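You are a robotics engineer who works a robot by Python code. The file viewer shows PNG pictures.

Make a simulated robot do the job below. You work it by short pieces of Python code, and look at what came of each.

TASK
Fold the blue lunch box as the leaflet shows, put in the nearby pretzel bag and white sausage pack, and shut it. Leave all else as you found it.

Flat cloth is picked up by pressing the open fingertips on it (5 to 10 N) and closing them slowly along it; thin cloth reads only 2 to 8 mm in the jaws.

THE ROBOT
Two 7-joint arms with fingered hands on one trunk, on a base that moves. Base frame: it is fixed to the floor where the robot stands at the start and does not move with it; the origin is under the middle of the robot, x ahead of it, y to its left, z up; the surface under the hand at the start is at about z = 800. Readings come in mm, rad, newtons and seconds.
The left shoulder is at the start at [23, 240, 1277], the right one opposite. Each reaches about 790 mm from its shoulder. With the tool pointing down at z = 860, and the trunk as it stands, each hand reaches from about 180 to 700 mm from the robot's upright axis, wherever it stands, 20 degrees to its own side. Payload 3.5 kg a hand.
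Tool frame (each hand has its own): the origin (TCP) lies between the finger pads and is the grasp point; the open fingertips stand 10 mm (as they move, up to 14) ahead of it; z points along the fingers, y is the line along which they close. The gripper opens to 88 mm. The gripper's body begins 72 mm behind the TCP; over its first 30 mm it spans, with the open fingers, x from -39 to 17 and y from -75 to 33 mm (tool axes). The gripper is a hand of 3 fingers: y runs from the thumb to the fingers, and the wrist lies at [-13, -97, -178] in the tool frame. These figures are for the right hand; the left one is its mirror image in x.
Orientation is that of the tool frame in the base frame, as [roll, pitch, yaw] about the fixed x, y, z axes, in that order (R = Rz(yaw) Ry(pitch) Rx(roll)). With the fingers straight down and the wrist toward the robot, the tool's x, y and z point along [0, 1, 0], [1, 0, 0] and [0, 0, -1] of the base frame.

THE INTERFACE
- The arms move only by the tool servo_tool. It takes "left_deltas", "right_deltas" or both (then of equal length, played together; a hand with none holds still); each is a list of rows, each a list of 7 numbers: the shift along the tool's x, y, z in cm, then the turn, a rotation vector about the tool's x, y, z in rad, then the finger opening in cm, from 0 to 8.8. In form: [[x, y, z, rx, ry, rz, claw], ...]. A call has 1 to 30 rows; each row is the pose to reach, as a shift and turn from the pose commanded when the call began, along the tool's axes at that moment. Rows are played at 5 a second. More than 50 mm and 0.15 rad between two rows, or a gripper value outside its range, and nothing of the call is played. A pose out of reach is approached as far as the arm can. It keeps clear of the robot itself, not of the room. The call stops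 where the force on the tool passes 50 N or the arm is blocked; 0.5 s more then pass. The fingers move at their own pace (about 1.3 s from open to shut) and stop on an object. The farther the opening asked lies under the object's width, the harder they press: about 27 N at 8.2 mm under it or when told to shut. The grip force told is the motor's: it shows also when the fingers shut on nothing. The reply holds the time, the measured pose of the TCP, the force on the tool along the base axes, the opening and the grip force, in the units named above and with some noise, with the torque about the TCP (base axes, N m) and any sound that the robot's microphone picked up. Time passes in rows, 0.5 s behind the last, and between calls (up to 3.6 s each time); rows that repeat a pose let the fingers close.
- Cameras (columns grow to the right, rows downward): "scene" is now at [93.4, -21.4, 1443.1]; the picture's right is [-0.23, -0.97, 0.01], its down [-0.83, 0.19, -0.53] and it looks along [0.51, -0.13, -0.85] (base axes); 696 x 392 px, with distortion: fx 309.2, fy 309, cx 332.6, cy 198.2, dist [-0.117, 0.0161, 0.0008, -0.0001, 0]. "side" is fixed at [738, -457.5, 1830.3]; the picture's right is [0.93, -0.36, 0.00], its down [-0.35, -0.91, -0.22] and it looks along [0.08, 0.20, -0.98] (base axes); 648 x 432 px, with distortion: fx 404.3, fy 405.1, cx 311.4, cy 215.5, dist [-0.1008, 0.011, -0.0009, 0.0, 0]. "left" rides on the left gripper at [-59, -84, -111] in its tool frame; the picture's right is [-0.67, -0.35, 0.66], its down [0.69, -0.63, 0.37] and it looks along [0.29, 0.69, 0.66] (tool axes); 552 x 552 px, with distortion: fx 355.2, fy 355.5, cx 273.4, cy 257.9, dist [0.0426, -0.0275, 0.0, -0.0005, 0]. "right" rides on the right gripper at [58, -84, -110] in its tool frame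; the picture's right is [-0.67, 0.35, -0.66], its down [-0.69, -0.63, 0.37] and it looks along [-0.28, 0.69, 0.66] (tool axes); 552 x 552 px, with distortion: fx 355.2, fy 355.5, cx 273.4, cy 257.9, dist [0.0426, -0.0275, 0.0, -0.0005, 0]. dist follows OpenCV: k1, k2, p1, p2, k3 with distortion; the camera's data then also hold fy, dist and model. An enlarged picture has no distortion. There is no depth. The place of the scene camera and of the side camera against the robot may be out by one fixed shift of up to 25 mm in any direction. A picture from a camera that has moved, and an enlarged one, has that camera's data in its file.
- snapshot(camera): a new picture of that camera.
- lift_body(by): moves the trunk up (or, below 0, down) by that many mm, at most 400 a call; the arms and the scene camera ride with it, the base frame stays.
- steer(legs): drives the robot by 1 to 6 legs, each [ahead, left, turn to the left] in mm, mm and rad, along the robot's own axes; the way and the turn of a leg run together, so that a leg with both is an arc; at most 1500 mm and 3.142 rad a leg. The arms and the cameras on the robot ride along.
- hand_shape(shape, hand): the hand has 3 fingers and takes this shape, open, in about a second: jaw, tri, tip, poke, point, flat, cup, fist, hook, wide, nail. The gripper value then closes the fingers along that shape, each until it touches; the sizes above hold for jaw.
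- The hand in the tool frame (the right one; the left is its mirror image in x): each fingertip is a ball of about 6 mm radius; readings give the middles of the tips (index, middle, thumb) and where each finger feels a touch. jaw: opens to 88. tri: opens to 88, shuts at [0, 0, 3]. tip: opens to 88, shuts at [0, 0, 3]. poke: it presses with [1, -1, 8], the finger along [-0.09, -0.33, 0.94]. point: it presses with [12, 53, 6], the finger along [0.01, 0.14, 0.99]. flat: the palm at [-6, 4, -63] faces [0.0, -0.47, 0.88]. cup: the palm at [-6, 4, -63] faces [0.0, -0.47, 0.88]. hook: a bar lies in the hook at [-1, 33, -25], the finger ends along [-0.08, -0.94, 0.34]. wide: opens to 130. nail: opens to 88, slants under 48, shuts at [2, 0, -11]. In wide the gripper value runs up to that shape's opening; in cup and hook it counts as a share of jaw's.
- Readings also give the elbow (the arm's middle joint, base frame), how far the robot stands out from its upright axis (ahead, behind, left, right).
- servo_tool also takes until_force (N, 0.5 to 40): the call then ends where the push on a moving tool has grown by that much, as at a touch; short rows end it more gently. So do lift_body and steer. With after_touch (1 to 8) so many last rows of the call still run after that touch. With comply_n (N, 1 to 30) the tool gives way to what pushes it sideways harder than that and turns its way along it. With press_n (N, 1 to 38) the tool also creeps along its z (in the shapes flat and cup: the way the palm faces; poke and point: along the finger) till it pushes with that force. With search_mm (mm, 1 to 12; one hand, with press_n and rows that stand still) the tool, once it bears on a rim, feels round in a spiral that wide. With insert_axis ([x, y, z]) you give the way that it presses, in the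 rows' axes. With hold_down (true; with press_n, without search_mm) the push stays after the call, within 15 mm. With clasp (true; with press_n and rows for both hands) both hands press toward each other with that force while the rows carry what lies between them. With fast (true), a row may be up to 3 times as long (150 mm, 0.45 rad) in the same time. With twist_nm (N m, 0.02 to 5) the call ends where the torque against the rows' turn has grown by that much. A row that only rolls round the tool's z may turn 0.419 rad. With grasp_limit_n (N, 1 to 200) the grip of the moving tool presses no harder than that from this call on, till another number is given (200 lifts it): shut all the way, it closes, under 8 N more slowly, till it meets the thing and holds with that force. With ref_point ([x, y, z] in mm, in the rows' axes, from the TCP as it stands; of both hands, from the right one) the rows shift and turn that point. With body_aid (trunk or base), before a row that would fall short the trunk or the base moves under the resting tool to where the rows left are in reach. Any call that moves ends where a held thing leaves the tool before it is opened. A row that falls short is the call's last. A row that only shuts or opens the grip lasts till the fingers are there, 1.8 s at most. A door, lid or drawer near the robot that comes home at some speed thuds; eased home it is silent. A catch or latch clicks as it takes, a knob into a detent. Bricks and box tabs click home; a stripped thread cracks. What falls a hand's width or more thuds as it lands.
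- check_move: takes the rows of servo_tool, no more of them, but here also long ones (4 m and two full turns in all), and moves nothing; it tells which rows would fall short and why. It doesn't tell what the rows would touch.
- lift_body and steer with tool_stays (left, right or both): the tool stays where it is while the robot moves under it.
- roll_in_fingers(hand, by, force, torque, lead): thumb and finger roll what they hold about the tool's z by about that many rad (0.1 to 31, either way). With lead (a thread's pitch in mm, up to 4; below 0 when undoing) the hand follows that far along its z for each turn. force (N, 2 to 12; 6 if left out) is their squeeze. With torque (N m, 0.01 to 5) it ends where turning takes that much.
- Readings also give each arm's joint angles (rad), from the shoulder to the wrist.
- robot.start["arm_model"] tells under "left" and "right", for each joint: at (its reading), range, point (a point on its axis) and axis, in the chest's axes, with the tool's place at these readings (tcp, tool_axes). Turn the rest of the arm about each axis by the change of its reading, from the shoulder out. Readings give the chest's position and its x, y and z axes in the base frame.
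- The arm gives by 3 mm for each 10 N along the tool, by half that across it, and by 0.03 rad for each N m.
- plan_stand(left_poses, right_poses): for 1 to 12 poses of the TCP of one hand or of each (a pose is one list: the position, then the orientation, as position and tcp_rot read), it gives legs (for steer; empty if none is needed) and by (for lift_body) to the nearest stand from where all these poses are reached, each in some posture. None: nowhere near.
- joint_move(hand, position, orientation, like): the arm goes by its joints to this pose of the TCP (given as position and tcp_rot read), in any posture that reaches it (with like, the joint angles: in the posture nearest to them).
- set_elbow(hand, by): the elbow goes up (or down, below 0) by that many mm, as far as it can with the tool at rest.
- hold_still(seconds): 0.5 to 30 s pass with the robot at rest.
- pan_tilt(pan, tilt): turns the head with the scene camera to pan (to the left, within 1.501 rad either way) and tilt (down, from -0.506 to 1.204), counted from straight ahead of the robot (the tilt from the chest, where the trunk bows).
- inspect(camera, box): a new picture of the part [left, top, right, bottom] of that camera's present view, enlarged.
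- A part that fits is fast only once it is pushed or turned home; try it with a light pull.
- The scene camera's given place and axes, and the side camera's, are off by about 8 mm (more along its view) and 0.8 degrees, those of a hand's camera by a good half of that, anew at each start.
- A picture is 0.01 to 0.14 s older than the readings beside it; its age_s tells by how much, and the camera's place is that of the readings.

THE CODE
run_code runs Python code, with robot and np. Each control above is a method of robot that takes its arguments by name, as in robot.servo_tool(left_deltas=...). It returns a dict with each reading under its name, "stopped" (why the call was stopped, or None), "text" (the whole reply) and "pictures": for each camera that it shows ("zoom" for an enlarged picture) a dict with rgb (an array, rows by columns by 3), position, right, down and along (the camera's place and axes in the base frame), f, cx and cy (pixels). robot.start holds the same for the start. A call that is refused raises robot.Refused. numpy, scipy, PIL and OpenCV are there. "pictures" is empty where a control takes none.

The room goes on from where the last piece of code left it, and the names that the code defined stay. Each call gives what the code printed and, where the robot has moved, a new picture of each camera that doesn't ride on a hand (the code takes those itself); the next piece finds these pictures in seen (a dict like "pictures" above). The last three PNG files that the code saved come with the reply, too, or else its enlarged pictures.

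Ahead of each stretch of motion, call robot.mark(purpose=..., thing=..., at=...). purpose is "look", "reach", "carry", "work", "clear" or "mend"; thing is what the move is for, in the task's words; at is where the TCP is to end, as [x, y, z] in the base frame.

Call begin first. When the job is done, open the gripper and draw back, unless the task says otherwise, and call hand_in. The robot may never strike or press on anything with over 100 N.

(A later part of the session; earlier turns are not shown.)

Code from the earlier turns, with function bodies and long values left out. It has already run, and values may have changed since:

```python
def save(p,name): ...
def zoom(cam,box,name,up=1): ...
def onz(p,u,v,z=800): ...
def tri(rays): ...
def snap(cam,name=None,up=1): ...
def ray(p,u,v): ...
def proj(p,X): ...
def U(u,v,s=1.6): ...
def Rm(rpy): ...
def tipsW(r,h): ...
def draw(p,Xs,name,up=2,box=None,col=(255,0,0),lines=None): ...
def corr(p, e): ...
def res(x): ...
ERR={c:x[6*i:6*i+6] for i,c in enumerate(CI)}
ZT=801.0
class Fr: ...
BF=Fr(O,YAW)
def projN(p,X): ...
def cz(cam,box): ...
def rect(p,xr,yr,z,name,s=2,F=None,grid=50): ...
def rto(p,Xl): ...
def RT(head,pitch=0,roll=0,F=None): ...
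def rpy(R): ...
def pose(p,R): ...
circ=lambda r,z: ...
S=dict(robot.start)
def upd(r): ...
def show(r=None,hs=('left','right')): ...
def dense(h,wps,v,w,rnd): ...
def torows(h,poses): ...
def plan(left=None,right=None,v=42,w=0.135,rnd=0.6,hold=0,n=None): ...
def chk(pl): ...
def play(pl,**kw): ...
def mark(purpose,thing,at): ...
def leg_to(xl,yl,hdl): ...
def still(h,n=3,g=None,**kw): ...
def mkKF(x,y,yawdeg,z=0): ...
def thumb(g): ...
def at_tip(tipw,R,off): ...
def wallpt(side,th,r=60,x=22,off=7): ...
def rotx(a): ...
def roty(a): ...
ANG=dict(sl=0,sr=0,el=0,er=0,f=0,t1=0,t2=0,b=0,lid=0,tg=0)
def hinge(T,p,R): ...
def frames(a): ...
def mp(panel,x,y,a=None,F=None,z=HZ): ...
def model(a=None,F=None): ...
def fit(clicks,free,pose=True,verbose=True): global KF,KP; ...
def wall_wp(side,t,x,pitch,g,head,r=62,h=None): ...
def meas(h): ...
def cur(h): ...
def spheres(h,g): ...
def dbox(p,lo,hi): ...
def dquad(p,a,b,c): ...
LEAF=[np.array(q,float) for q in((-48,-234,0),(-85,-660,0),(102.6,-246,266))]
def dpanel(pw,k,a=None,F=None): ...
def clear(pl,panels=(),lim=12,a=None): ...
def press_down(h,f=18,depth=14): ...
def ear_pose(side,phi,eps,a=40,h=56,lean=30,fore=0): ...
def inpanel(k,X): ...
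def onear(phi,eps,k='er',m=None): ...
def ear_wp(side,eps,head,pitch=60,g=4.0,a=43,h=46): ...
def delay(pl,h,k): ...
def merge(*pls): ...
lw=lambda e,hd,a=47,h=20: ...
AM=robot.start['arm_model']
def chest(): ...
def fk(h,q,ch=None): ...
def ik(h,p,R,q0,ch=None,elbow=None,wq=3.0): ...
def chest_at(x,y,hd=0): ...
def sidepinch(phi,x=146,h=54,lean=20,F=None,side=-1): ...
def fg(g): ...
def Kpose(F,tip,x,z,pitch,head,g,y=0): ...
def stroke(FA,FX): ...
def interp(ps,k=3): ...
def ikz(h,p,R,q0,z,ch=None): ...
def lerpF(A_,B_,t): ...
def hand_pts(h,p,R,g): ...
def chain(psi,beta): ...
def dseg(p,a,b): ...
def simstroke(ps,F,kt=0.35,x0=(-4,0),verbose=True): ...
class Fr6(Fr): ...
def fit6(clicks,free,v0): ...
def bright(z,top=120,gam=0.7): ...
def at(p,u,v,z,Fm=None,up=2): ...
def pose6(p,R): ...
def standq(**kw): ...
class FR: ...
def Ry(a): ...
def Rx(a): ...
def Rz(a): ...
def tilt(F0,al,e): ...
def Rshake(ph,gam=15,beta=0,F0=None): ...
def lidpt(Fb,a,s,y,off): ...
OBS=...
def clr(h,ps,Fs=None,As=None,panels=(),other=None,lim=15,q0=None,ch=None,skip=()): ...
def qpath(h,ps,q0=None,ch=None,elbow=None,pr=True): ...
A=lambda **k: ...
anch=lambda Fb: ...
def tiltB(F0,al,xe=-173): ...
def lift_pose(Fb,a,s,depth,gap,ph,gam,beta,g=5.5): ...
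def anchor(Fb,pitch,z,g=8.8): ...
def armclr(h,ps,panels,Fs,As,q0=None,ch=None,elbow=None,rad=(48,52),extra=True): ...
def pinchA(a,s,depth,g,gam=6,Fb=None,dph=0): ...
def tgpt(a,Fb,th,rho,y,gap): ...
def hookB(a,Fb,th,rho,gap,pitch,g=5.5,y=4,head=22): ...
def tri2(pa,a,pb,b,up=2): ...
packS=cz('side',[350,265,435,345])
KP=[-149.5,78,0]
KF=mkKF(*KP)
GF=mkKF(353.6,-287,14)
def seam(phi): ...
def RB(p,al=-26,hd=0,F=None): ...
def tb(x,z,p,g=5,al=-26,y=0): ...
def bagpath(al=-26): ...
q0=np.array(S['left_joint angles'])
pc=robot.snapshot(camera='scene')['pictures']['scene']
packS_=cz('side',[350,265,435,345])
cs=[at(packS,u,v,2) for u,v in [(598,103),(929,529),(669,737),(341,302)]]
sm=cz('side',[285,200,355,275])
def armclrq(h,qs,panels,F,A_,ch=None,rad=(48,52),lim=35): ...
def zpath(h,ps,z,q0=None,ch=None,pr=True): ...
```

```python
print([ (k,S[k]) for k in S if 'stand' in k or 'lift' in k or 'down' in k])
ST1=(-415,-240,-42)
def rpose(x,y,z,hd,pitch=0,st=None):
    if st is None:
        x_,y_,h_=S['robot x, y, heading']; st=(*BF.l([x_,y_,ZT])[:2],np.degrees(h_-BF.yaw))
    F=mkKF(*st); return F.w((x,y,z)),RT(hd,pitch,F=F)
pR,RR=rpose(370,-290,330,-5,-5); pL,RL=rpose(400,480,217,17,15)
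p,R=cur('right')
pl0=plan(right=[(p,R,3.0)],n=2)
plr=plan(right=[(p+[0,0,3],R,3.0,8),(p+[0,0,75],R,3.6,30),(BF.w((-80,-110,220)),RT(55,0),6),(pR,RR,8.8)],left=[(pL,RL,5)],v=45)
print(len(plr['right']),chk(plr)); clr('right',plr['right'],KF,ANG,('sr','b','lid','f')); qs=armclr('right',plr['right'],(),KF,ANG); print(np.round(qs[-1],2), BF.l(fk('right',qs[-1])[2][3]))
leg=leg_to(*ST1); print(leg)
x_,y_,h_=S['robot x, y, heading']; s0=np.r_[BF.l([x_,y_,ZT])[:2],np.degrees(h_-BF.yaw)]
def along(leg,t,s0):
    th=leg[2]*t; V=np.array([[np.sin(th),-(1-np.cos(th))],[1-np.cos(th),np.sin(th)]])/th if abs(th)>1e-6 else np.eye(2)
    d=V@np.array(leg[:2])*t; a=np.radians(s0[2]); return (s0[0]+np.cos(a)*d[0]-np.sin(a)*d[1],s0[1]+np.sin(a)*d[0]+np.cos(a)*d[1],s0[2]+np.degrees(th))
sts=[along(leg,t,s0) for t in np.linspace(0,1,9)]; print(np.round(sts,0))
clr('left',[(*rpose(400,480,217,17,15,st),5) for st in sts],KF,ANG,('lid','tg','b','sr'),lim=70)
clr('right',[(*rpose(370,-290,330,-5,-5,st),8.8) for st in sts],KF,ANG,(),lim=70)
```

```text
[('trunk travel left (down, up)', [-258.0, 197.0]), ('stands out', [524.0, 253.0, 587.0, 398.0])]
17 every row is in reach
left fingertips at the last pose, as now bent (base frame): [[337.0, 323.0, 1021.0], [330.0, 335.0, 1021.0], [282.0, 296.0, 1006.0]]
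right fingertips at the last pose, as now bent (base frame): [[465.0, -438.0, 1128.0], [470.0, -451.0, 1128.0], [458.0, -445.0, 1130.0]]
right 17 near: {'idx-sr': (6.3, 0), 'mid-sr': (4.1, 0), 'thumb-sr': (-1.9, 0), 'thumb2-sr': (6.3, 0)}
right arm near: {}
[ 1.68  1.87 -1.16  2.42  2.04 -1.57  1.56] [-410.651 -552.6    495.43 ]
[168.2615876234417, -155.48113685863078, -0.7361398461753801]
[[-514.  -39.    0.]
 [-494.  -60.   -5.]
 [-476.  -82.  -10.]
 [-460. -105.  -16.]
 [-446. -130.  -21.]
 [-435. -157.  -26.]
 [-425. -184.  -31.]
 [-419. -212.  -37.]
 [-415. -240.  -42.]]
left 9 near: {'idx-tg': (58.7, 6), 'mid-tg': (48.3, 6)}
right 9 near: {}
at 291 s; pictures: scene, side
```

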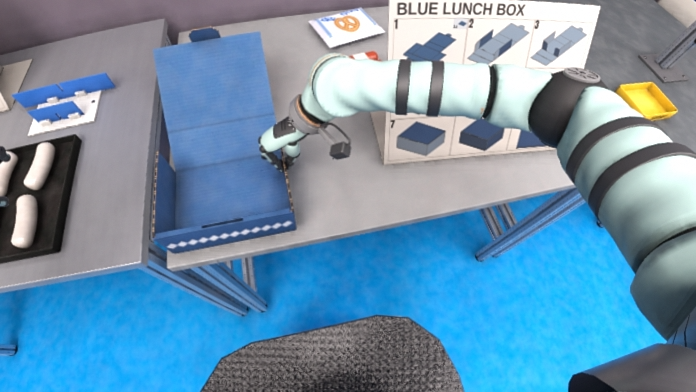

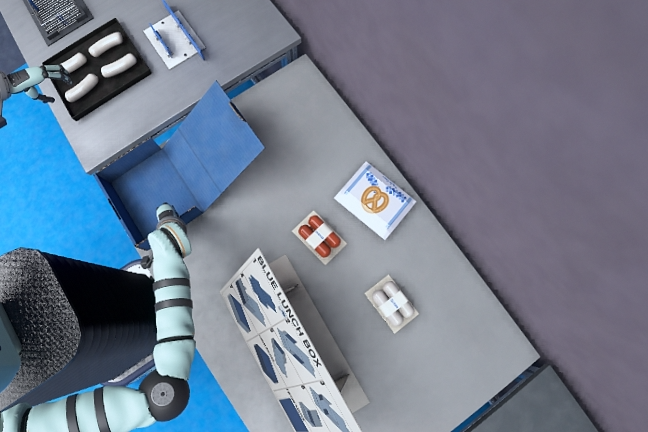

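```python
pR,RR=rpose(390,-320,325,-5,-5)
mark('clear','blue lunch box',pR)
r=still('right',1,g=3.0)
p,R=cur('right')
plr=plan(right=[(p+[0,0,70],R,3.4,30),(BF.w((-75,-110,215)),RT(55,0),6),(pR,RR,8.8)],left=[(pL,RL,5)],v=45)
r=play(plr); show(r)
leg=leg_to(*ST1)
mark('reach','pretzel bag',rpose(400,480,217,17,15,ST1)[0])
r=upd(robot.steer(legs=[leg])); show(r)
```

```text
| left joints allow a turn about the tool's z of: [5.061, -0.873]
 | right joints allow a turn about the tool's z of: [1.047, -1.396]
left tcp [-114.9  438.4  214.7] y [0.92 0.28 0.26] z [ 0.25  0.08 -0.96] F [ 0.  -0.4  0.1] w 48.4 g 0.1 elbow [-505.  466.  233.]
   tips [[-84.2, 442.5, 220.0], [-88.4, 456.0, 219.7], [-143.6, 429.2, 203.8]] q [-0.18, 1.0, 0.56, 2.26, 1.22, -1.55, 1.01]
right tcp [-122.4 -357.7  326.1] y [ 0.99 -0.09 -0.09] z [-0.09  0.01 -1.  ] F [ 0.4  0.4 -0.3] w 85.8 g 0.0 elbow [-418. -558.  494.]
   tips [[-74.2, -356.6, 319.4], [-74.7, -371.1, 317.6], [-173.7, -352.9, 329.3]] q [1.6, 1.88, -1.16, 2.33, 2.0, -1.5, 1.42]
t 295.8 robot [-514.4  -39.3] 0.2 chest [-510.  -37.  381.]
left tcp [ 200.2 -143.7  215. ] y [ 0.88 -0.4   0.26] z [ 0.24 -0.1  -0.96] F [-1.1 -0.   0.2] w 48.4 g 0.1 elbow [-73. 135. 232.]
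   tips [[225.9, -161.1, 220.3], [231.7, -148.1, 220.0], [172.7, -131.5, 204.1]] q [-0.18, 1.0, 0.56, 2.26, 1.22, -1.55, 1.01]
right tcp [-333.5 -733.3  327.1] y [ 0.68 -0.72 -0.09] z [-0.06  0.06 -1.  ] F [-0.7  0.1  0.5] w 85.8 g 0.0 elbow [-686. -684.  493.]
   tips [[-296.6, -764.5, 320.5], [-306.6, -775.1, 318.7], [-368.7, -695.7, 330.2]] q [1.6, 1.88, -1.16, 2.33, 1.99, -1.5, 1.42]
t 298.7 robot [-409.6 -236.6] -41.6 chest [-410. -238.  381.]
at 299 s; pictures: scene, side
```

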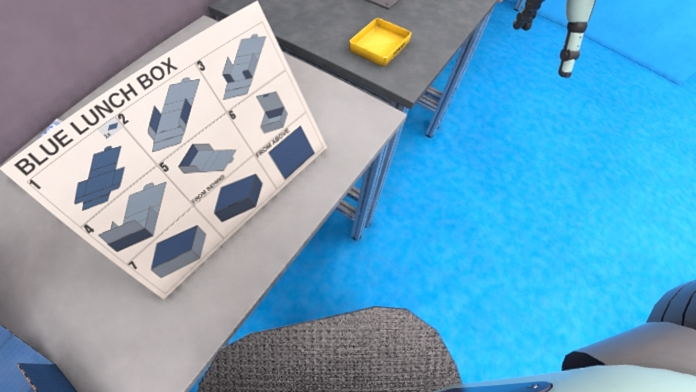

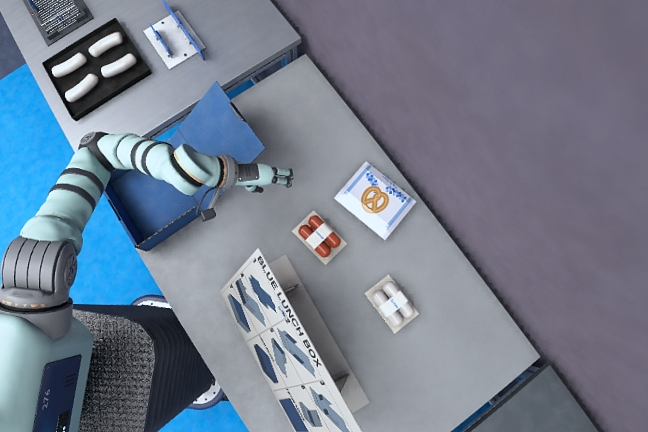

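```python
pd_=cz('side',[240,130,430,260])
bagpts=[GF.w((x,y,11)) for x,y in [(0,86.5),(0,-86.5),(136,-86.5),(136,86.5),(0,86.5)]]
draw(pd_,list(tipsW(S,'left')),'a.png',2,lines=[bagpts])
print([k for k in ERR])
pl_=robot.snapshot(camera='left')['pictures']['left']
pl_=corr(pl_,ERR['left']) if 'left' in ERR else pl_
draw(pl_,list(tipsW(S,'left')),'b.png',2,lines=[bagpts])
```

```text
['scene', 'side', 'left', 'right']
at 299 s; pictures: a.png, b.png
```

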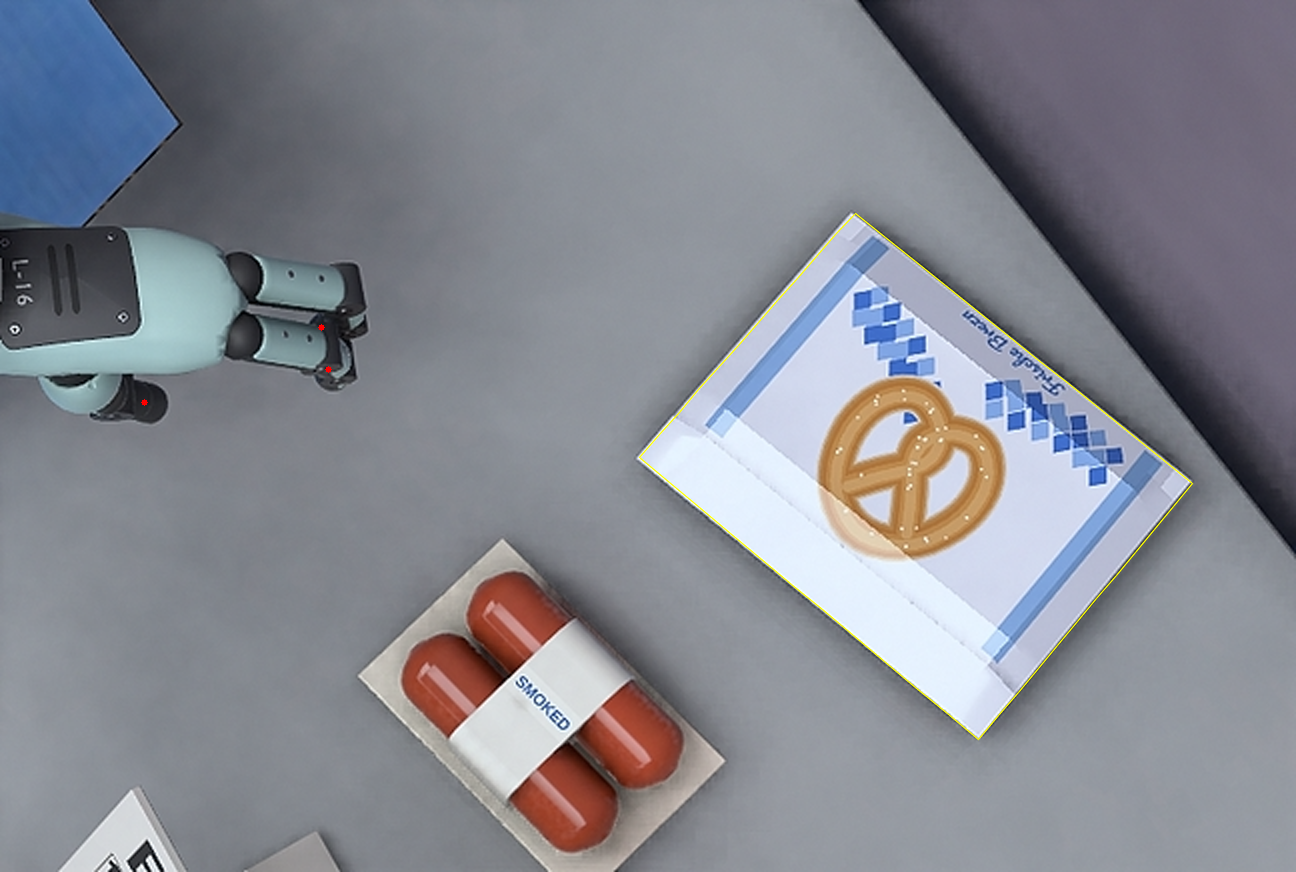

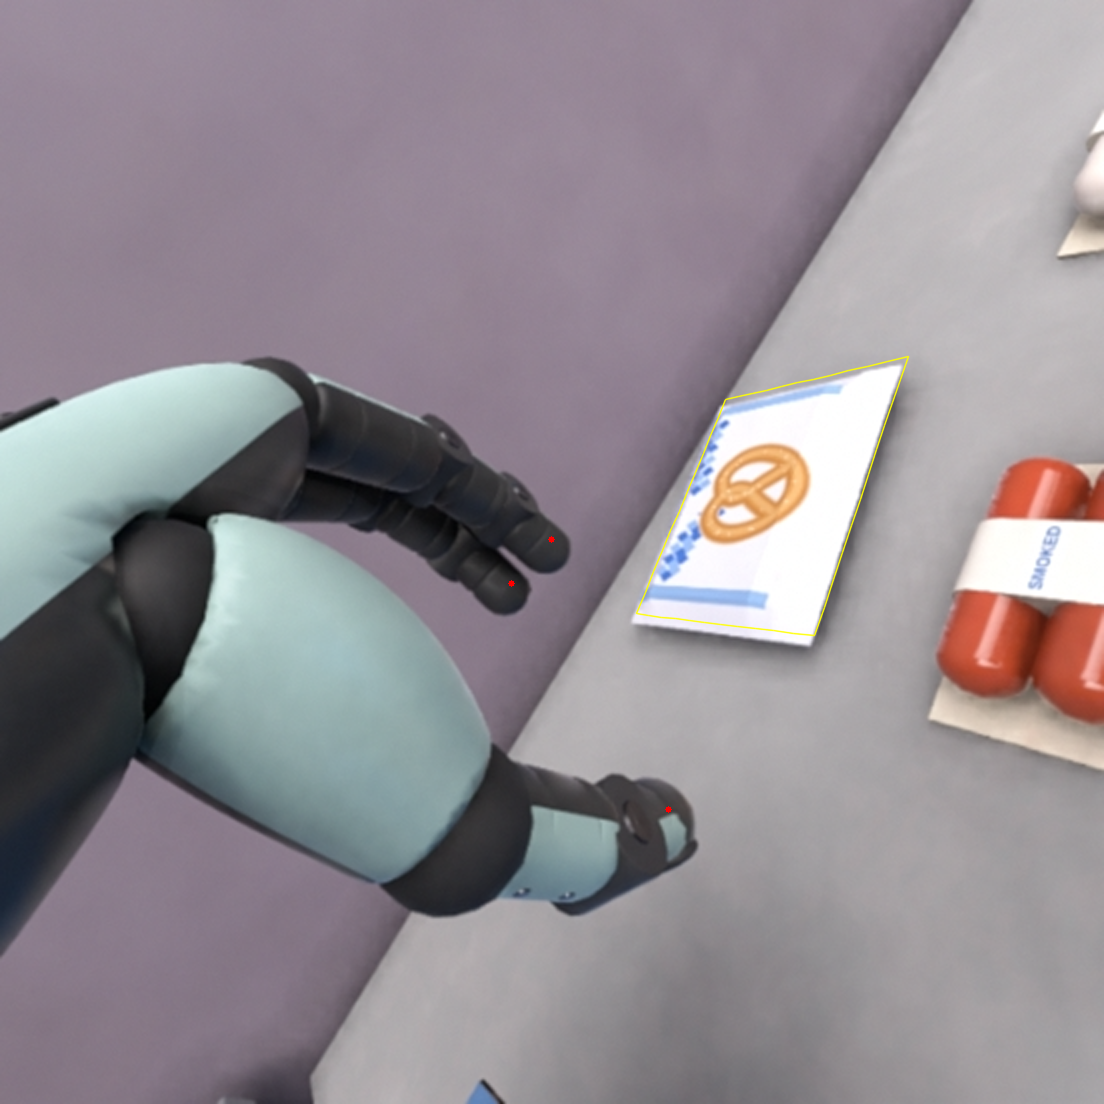

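```python
AL=-20
A1=tb(-26,62,28,al=AL); A2=tb(-17,22,30,al=AL)
pl=plan(left=[(BF.w((275,-215,150)),RB(24,AL*0.7,-14),5),A1,(*A2,16)],v=40)
print(len(pl['left']),chk(pl)); clr('left',pl['left'],KF,ANG,('b','lid','tg','sr'),lim=25); qs=armclr('left',pl['left'],('b','lid','sr'),KF,ANG)
print([BF.l(fk('left',q)[2][3]).round(0) for q in qs[::2]])
```

```text
11 every row is in reach
left fingertips at the last pose, as now bent (base frame): [[974.0, -270.0, 855.0], [970.0, -257.0, 851.0], [923.0, -290.0, 823.0]]
left 11 near: {'cam-leaf': (15.7, 2), 'wrist-leaf': (21.1, 5), 'thumb-table': (15.0, 10), 'thenar-smoked': (16.6, 10)}
left arm near: {'upper-sr': (3.2, 6), 'fore-sr': (7.2, 6), 'fore-leaf': (25.1, 5)}
[array([-67., 122., 218.]), array([-62.,  67., 168.]), array([-57.,   9., 140.]), array([-44., -47., 133.]), array([-38., -70., 133.]), array([-39., -73., 133.])]
at 299 s; pictures: scene, side
```

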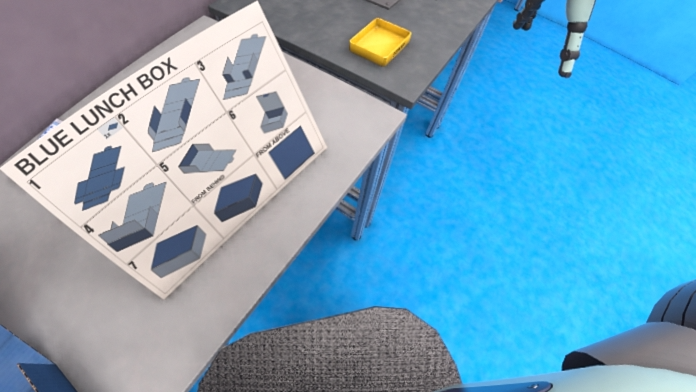

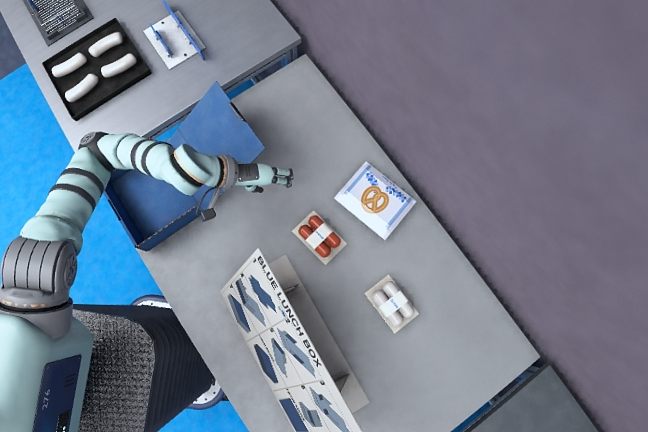

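```python
mark('reach','pretzel bag',A2[0])
r=upd(robot.set_elbow(hand='left',by=70)); show(r,('left',))
A1=tb(-24,62,28,al=AL,y=10)
pl=plan(left=[(BF.w((300,-190,155)),RB(24,AL*0.9,-22),5),A1,(*A2,16)],v=40)
print(len(pl['left'])); clr('left',pl['left'],KF,ANG,('b','lid','tg','sr'),lim=35); qs=armclr('left',pl['left'],('b','lid','sr'),KF,ANG)
print([BF.l(fk('left',q)[2][3]).round(0) for q in qs[::2]], qs[-1].round(2))
```

```text
left tcp [ 200.1 -143.5  214.9] y [ 0.88 -0.4   0.26] z [ 0.24 -0.1  -0.96] F [ 0.2 -0.3  0. ] w 48.4 g 0.1 elbow [-66. 166. 292.]
   tips [[225.8, -160.8, 220.2], [231.6, -147.9, 219.9], [172.6, -131.3, 204.0]] q [-0.34, 1.21, 0.55, 2.25, 1.18, -1.34, 1.12]
t 299.5 robot [-409.5 -236.5] -41.6 chest [-410. -237.  381.]
10
left 10 near: {'thumb2-smoked': (25.1, 9), 'thumb-table': (15.0, 9), 'thenar-smoked': (16.6, 9), 'thumb2-table': (32.2, 9), 'cuff-smoked': (31.5, 9)}
left arm near: {'upper-sr': (5.5, 6), 'fore-sr': (9.5, 6)}
[array([-64., 155., 276.]), array([-52., 108., 214.]), array([-45.,  26., 156.]), array([-43., -61., 131.]), array([-42., -73., 130.])] [ 0.41  0.46  0.04  1.33 -0.26 -0.92  1.59]
at 299 s; pictures: scene, side
```

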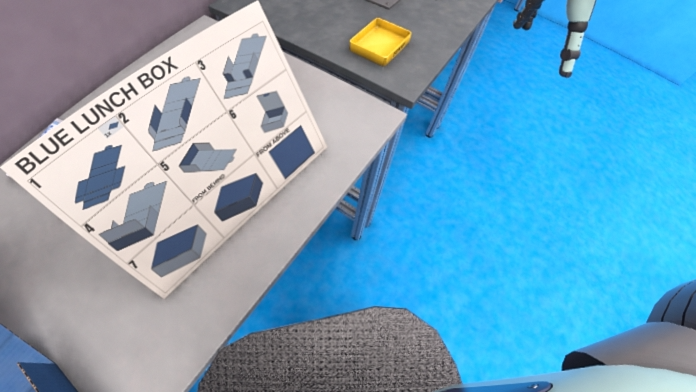

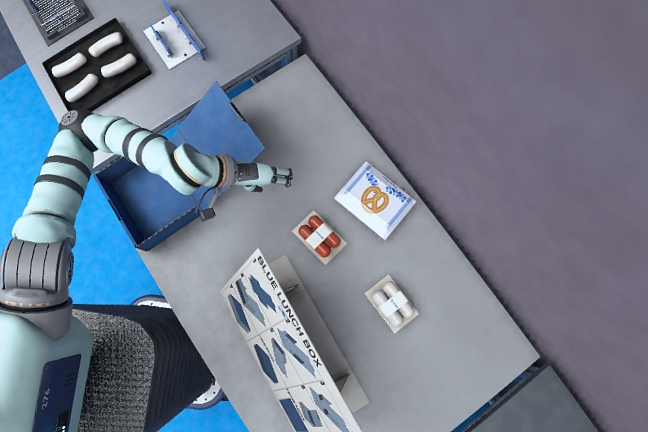

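```python
r=play({'left':pl['left'][:5]}); show(r,('left',))
rest={'left':pl['left'][5:]}
qs=armclr('left',rest['left'],('b','lid','sr'),KF,ANG); print([BF.l(fk('left',q)[2][3]).round(0) for q in qs], qs[-1].round(2))
```

```text
| left joints allow a turn about the tool's z of: [0.873, -2.618]
left tcp [ 322.2 -223.9  123.5] y [0.9  0.01 0.43] z [ 0.41 -0.31 -0.86] F [-0.2  0.5  0.4] w 47.9 g 0.0 elbow [-42.  31. 160.]
   tips [[350.7, -229.2, 135.7], [352.4, -215.8, 131.1], [294.4, -225.7, 107.8]] q [0.18, 0.74, 0.16, 1.78, 0.44, -1.09, 1.27]
t 301.0 robot [-409.5 -236.5] -41.6 chest [-410. -238.  381.]
left arm near: {'upper-sr': (5.8, 1), 'fore-sr': (9.8, 1)}
[array([-42., -19., 140.]), array([-42., -58., 132.]), array([-40., -66., 132.]), array([-40., -71., 132.]), array([-40., -74., 132.])] [ 0.41  0.47  0.03  1.34 -0.25 -0.93  1.61]
at 301 s; pictures: scene, side
```

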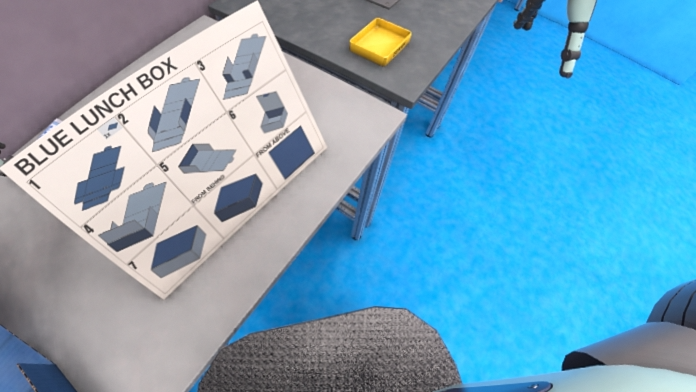

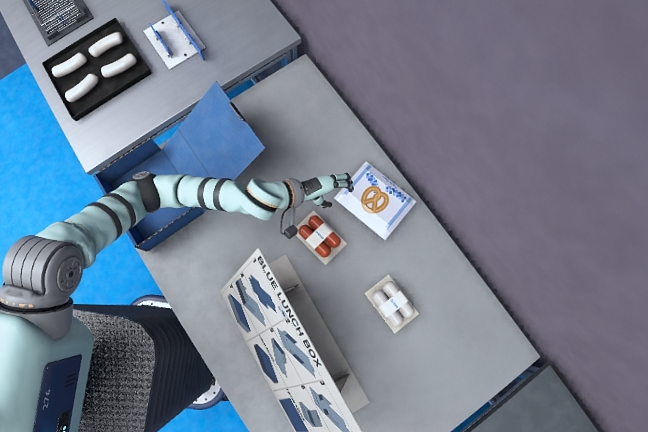

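```python
p,R=cur('left'); qn,e=ikz('left',p,R,np.array(S['left_joint angles']),235)
qs=armclr('left',rest['left']+bagpath(AL)[1:],('b','lid','sr'),KF,ANG,q0=qn); print([BF.l(fk('left',q)[2][3]).round(0) for q in qs]); print(np.round(qs[-7:],2))
r=upd(robot.set_elbow(hand='left',by=75))
r=play(rest); show(r,('left',))
print('thumb in GF',GF.l(tipsW(S,'left')).round(1))
pd_=cz('side',[290,145,430,245]); draw(pd_,list(tipsW(S,'left')),'a.png',2,lines=[bagpts])
pl_=corr(robot.snapshot(camera='left')['pictures']['left'],ERR['left']); draw(pl_,list(tipsW(S,'left')),'b.png',2,lines=[bagpts])
```

```text
left arm near: {}
[array([ -2.,  28., 198.]), array([ -1., -14., 178.]), array([ -0., -26., 174.]), array([ -1., -33., 171.]), array([ -1., -38., 170.]), array([ -3., -42., 167.]), array([  5., -48., 175.]), array([ 13., -42., 184.]), array([ 24., -41., 197.]), array([ 37., -44., 215.]), array([ 48., -52., 231.]), array([ 53., -79., 233.])]
[[ 0.45  0.71 -0.33  1.29 -0.14 -1.02  2.  ]
 [ 0.49  0.72 -0.34  1.2  -0.15 -0.96  1.99]
 [ 0.5   0.76 -0.32  1.25 -0.08 -0.99  1.94]
 [ 0.54  0.8  -0.31  1.25 -0.01 -0.99  1.89]
 [ 0.6   0.85 -0.31  1.2   0.04 -0.96  1.83]
 [ 0.67  0.87 -0.33  1.11  0.06 -0.89  1.78]
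 [ 0.75  0.82 -0.38  0.85 -0.09 -0.69  1.82]]
 | left joints allow a turn about the tool's z of: [2.967, -1.92]
left tcp [ 360.3 -284.6   40.1] y [0.84 0.21 0.5 ] z [ 0.54 -0.22 -0.81] F [0.8 0.4 0.2] w 47.9 g 0.2 elbow [ -7. -37. 169.]
   tips [[388.1, -283.6, 54.7], [387.4, -270.2, 50.1], [335.0, -292.2, 22.1]] q [0.43, 0.71, -0.29, 1.36, -0.1, -1.06, 1.94]
t 303.6 robot [-409.5 -236.5] -41.6 chest [-408. -238.  380.]
thumb in GF [[ 34.3  -5.1  54.7]
 [ 36.8   8.1  50.1]
 [-19.3  -0.5  22.1]]
at 304 s; pictures: scene, side, a.png, b.png
```

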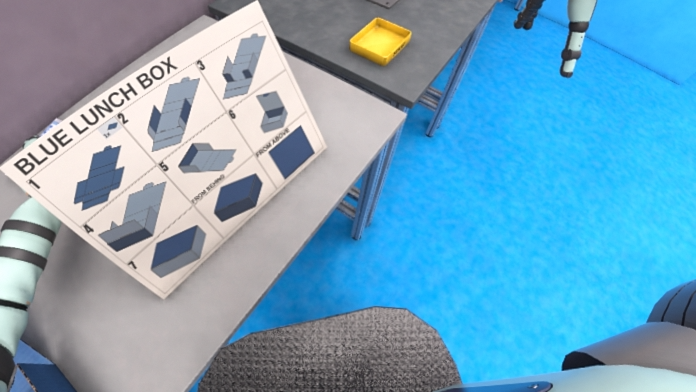

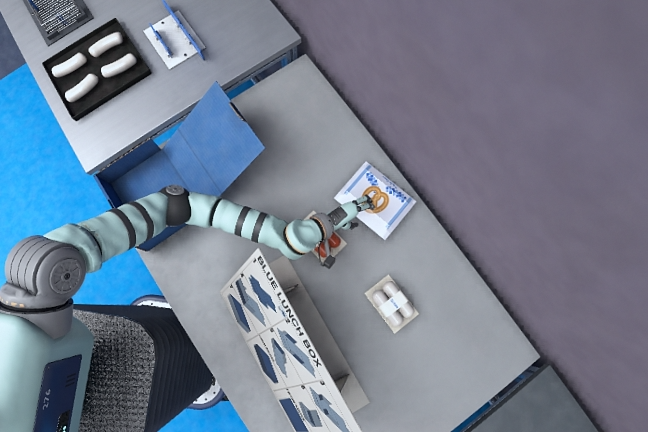

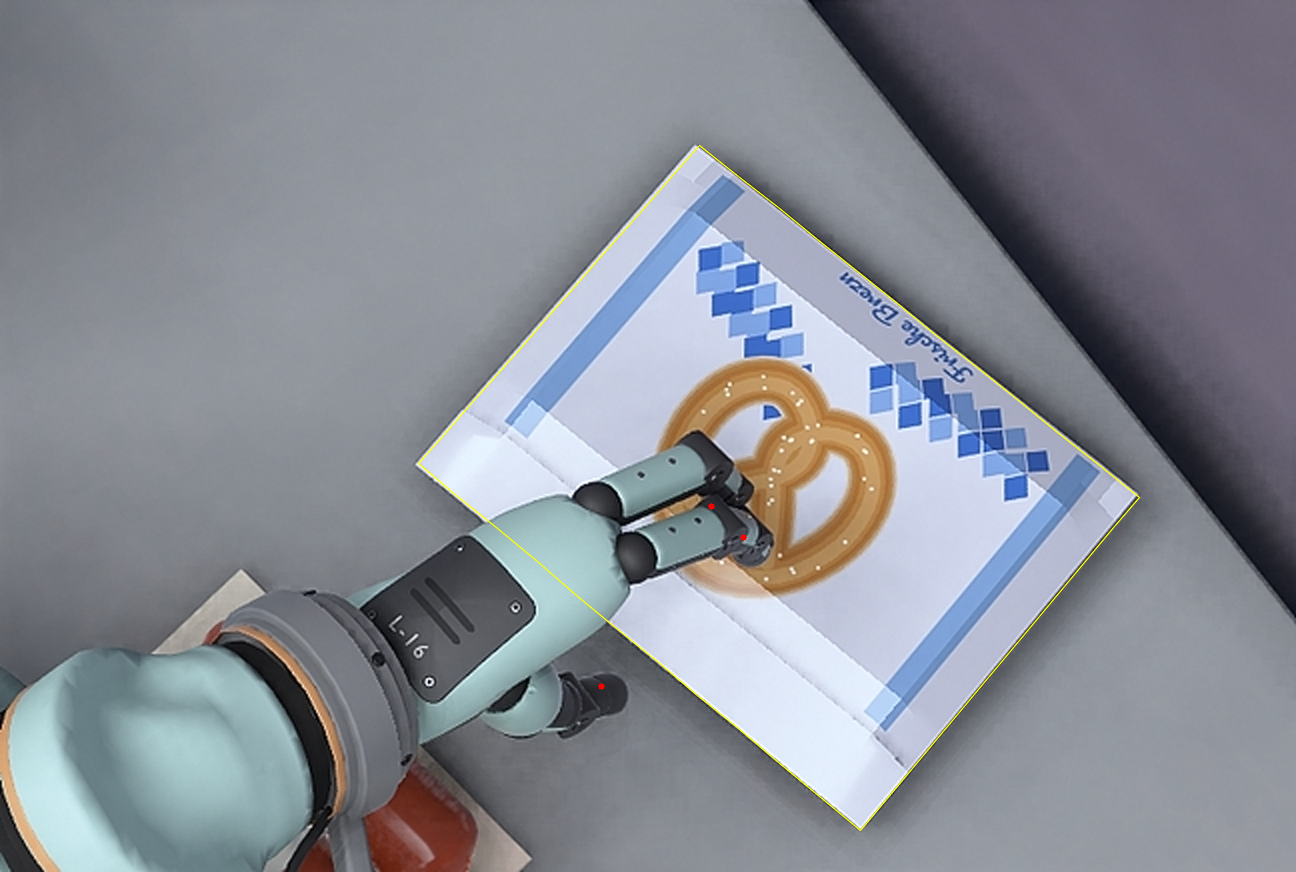

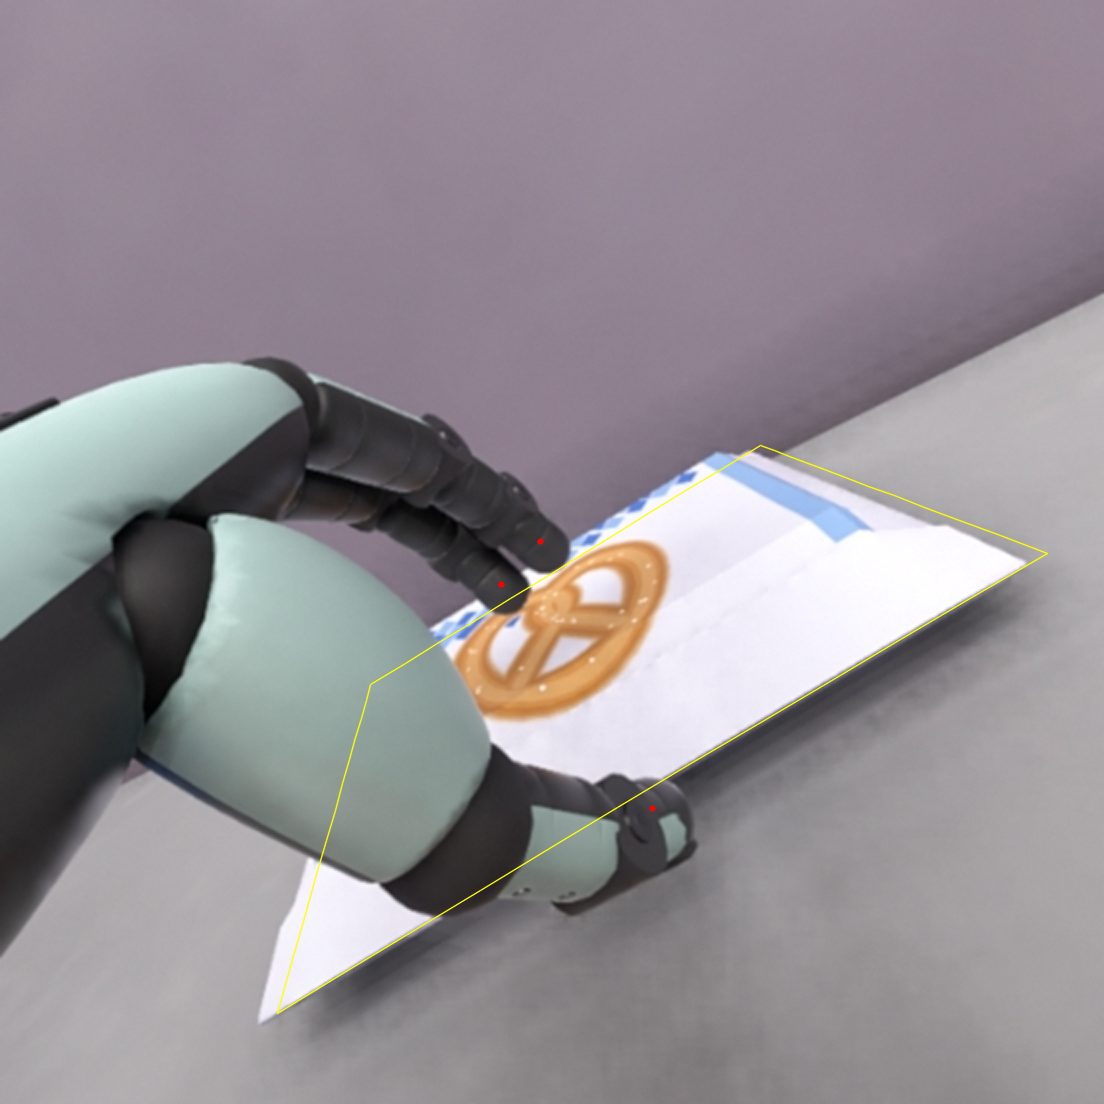

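```python
B1=tb(-13,3.5,30,al=AL,y=4)
mark('reach','pretzel bag',B1[0])
pl=plan(left=[(*tb(-14,10,30,al=AL,y=4),5),(*B1,1.5)],v=5)
r=play(pl,until_force=2.0); show(r,('left',))
p,R=cur('left'); print('thumb by model',GF.l(p+R@thumb(5)).round(1),'read',GF.l(tipsW(S,'left')[2]).round(1))
```

```text
STOPPED: stopped in row 7 (left hand): the force on the tool changed by as much as was asked; the commanded pose now lies on the row's line, as far along as the tool got
 | left joints allow a turn about the tool's z of: [2.618, -1.745]
 | stopped in row 7 (left hand): the force on the tool changed by as much as was asked; the commanded pose now lies on the row's line, as far along as the tool got
left tcp [ 366.7 -279.5   23.8] y [0.84 0.21 0.5 ] z [ 0.54 -0.22 -0.81] F [-0.2  0.6  0.6] w 48.5 g 0.1 elbow [ -6. -39. 167.]
   tips [[394.6, -278.5, 38.4], [393.8, -265.1, 33.8], [341.3, -286.3, 6.2]] q [0.44, 0.7, -0.3, 1.29, -0.15, -1.0, 1.97]
t 305.6 robot [-409.5 -236.5] -41.6 chest [-408. -238.  380.]
thumb by model [-11.3   3.5   6.6] read [-11.8   3.6   6.2]
at 306 s; pictures: scene, side
```

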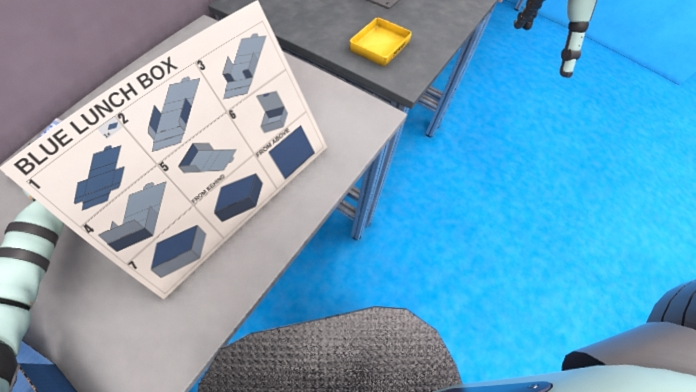

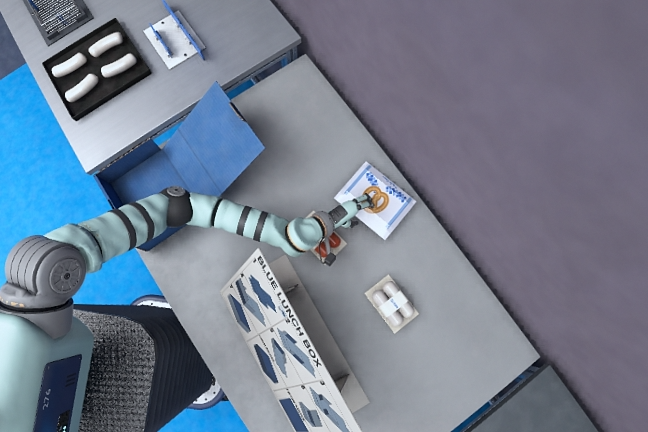

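```python
def arc(phi,x0=0.5,bias=0.25): 
    s=seam(phi); return tb(s[0]+x0+phi*bias,s[2]-3.9,30+phi*0.04,al=AL,y=4)
wp=[(*tb(-5,7.0,30,al=AL,y=4),4),(*tb(0.5,7.0,30,al=AL,y=4),3)]+[(*arc(f),5) for f in (4,8,12,16)]
mark('work','pretzel bag',wp[-1][0])
r=play(plan(left=wp,v=5,rnd=0.2),until_force=8); show(r,('left',))
print(GF.l(tipsW(S,'left')).round(1))
pd_=cz('side',[290,145,430,245]); draw(pd_,list(tipsW(S,'left')),'a.png',2,lines=[bagpts])
pl_=corr(robot.snapshot(camera='left')['pictures']['left'],ERR['left']); draw(pl_,list(tipsW(S,'left')),'b.png',2,lines=[bagpts])
```

```text
| left joints allow a turn about the tool's z of: [2.443, -1.745]
left tcp [ 387.6 -272.5   56.4] y [0.83 0.22 0.51] z [ 0.55 -0.22 -0.81] F [-0.2 -1.5 -0.7] w 53.6 g 0.0 elbow [  6. -39. 178.]
   tips [[415.3, -271.2, 71.3], [414.4, -257.9, 66.6], [362.8, -279.6, 37.2]] q [0.47, 0.75, -0.26, 1.29, -0.07, -1.0, 1.9]
t 309.1 robot [-409.5 -236.5] -41.6 chest [-408. -238.  380.]
[[63.6  0.4 71.3]
 [66.1 13.6 66.6]
 [10.7  4.9 37.2]]
at 309 s; pictures: scene, side, a.png, b.png
```

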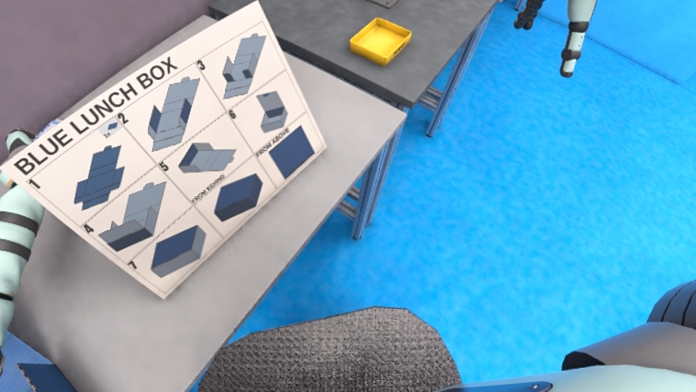

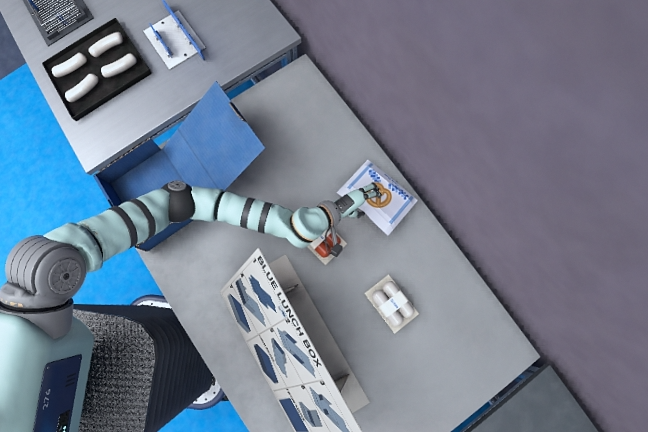

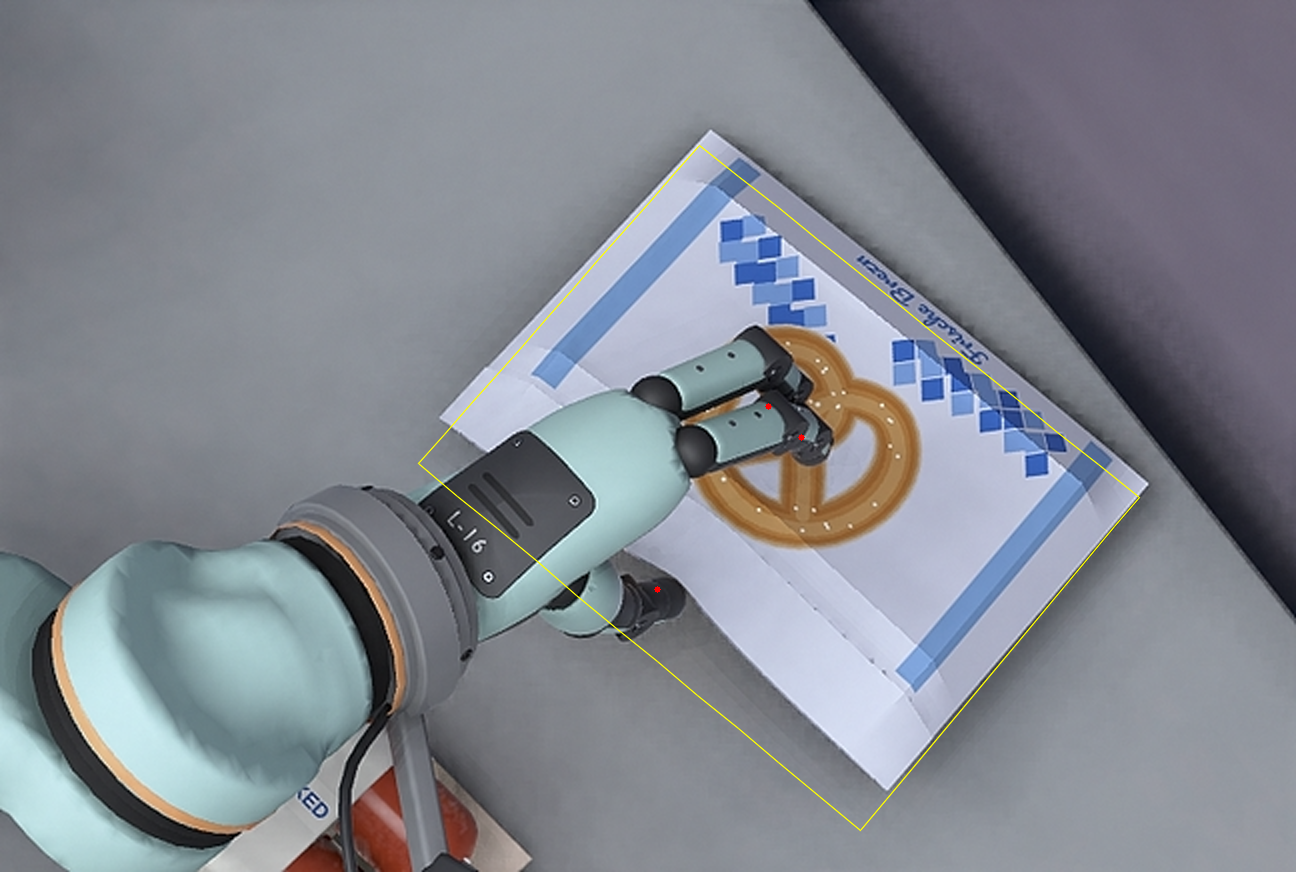

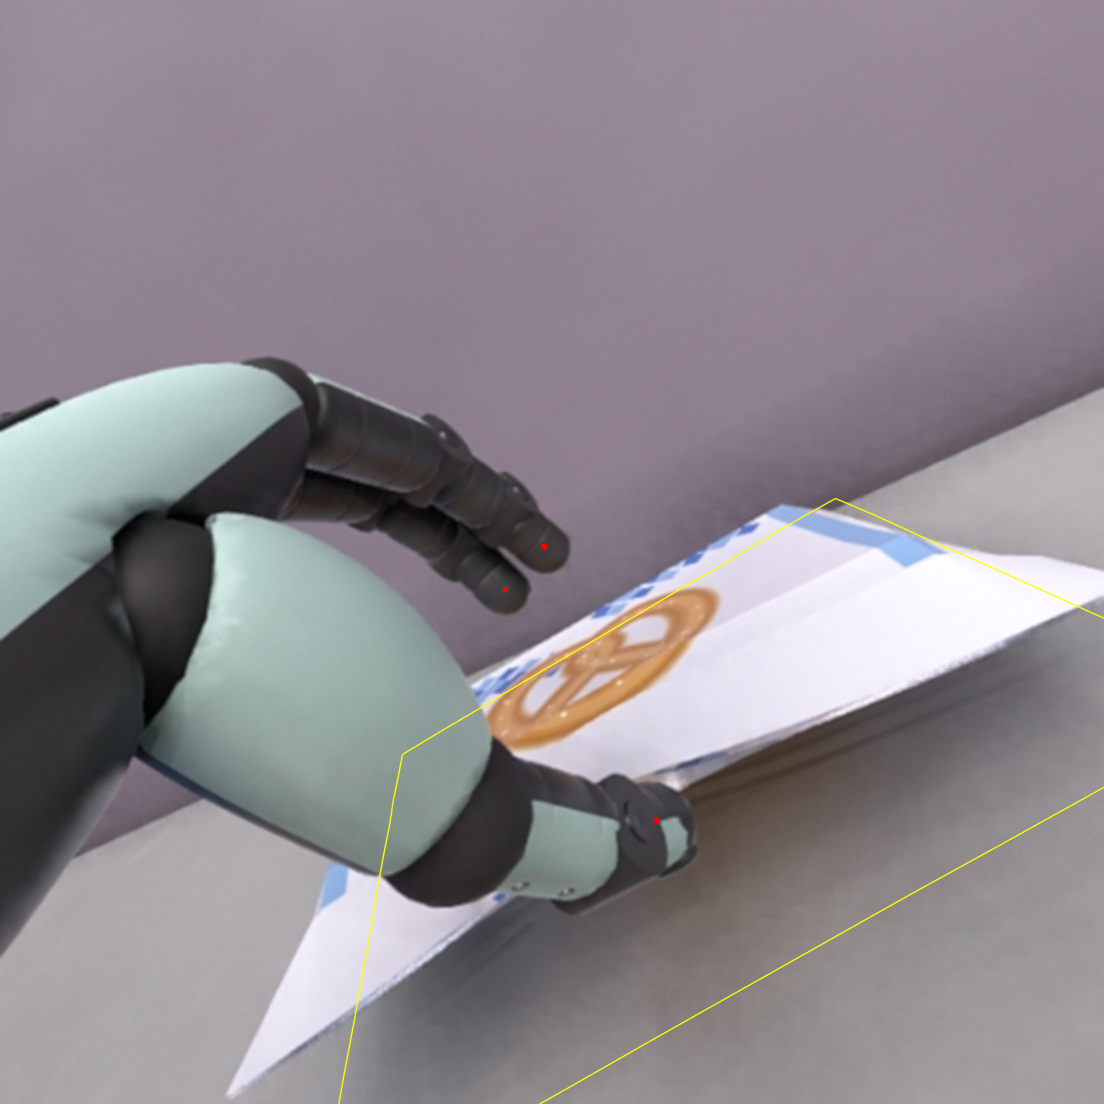

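```python
print(r['text'])
pz=cz('left',[230,300,480,500]); draw(pz,[],'a.png',2)
print('NR',tri2(pd_,(888,790),pl_,(1130,580)),'NL',tri2(pd_,(440,419),pl_,(228,1096)))
```

```text
time_s: 309.1
left_position: [967.6, -260.7, 857.4]
left_tcp_rot: [2.579, 0.306, 1.878]
left_ft_force: [0.2, -1.5, -0.7]
left_wrist_torque: [0.02, 0.0, -0.01]
left_width: 53.6
left_grasp_force: 0.0
left_shape: jaw
left_fingertips: [[-5.0, 30.9, 2.9], [9.2, 30.7, 3.3], [0.6, -32.0, 3.4]]
left_joint angles: [0.473, 0.747, -0.265, 1.29, -0.073, -0.995, 1.897]
left_elbow: [541.4, -125.0, 979.0]
right_position: [377.6, -880.7, 1128.0]
right_tcp_rot: [-3.054, 0.003, 0.999]
right_ft_force: [0.0, -0.6, 1.0]
right_wrist_torque: [0.0, 0.0, 0.01]
right_width: 85.8
right_grasp_force: 0.1
right_shape: jaw
right_fingertips: [[5.3, 48.4, 2.4], [-9.2, 49.3, 4.1], [0.3, -51.6, 1.4]]
right_joint angles: [1.604, 1.887, -1.161, 2.332, 1.997, -1.506, 1.422]
right_elbow: [21.4, -919.5, 1293.8]
left joints allow a turn about the tool's z of: [2.443, -1.745]
trunk travel left (down, up): [-258.0, 197.0]
robot x, y, heading: [184.9, -415.9, -0.486]
stands out: [651.0, 263.0, 552.0, 593.0]
chest position: [186.7, -416.9, 1181.5]
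chest axes: [[0.8785, -0.466, -0.1056], [0.4686, 0.8834, 0.0], [0.0933, -0.0495, 0.9944]]
head pan, tilt: [-0.23, 0.983]
NR (array([ 383.7, -366.6,   30. ]), np.float64(4.1)) NL (array([ 341. , -200.5,   35.9]), np.float64(2.0))
at 309 s; pictures: a.png
```

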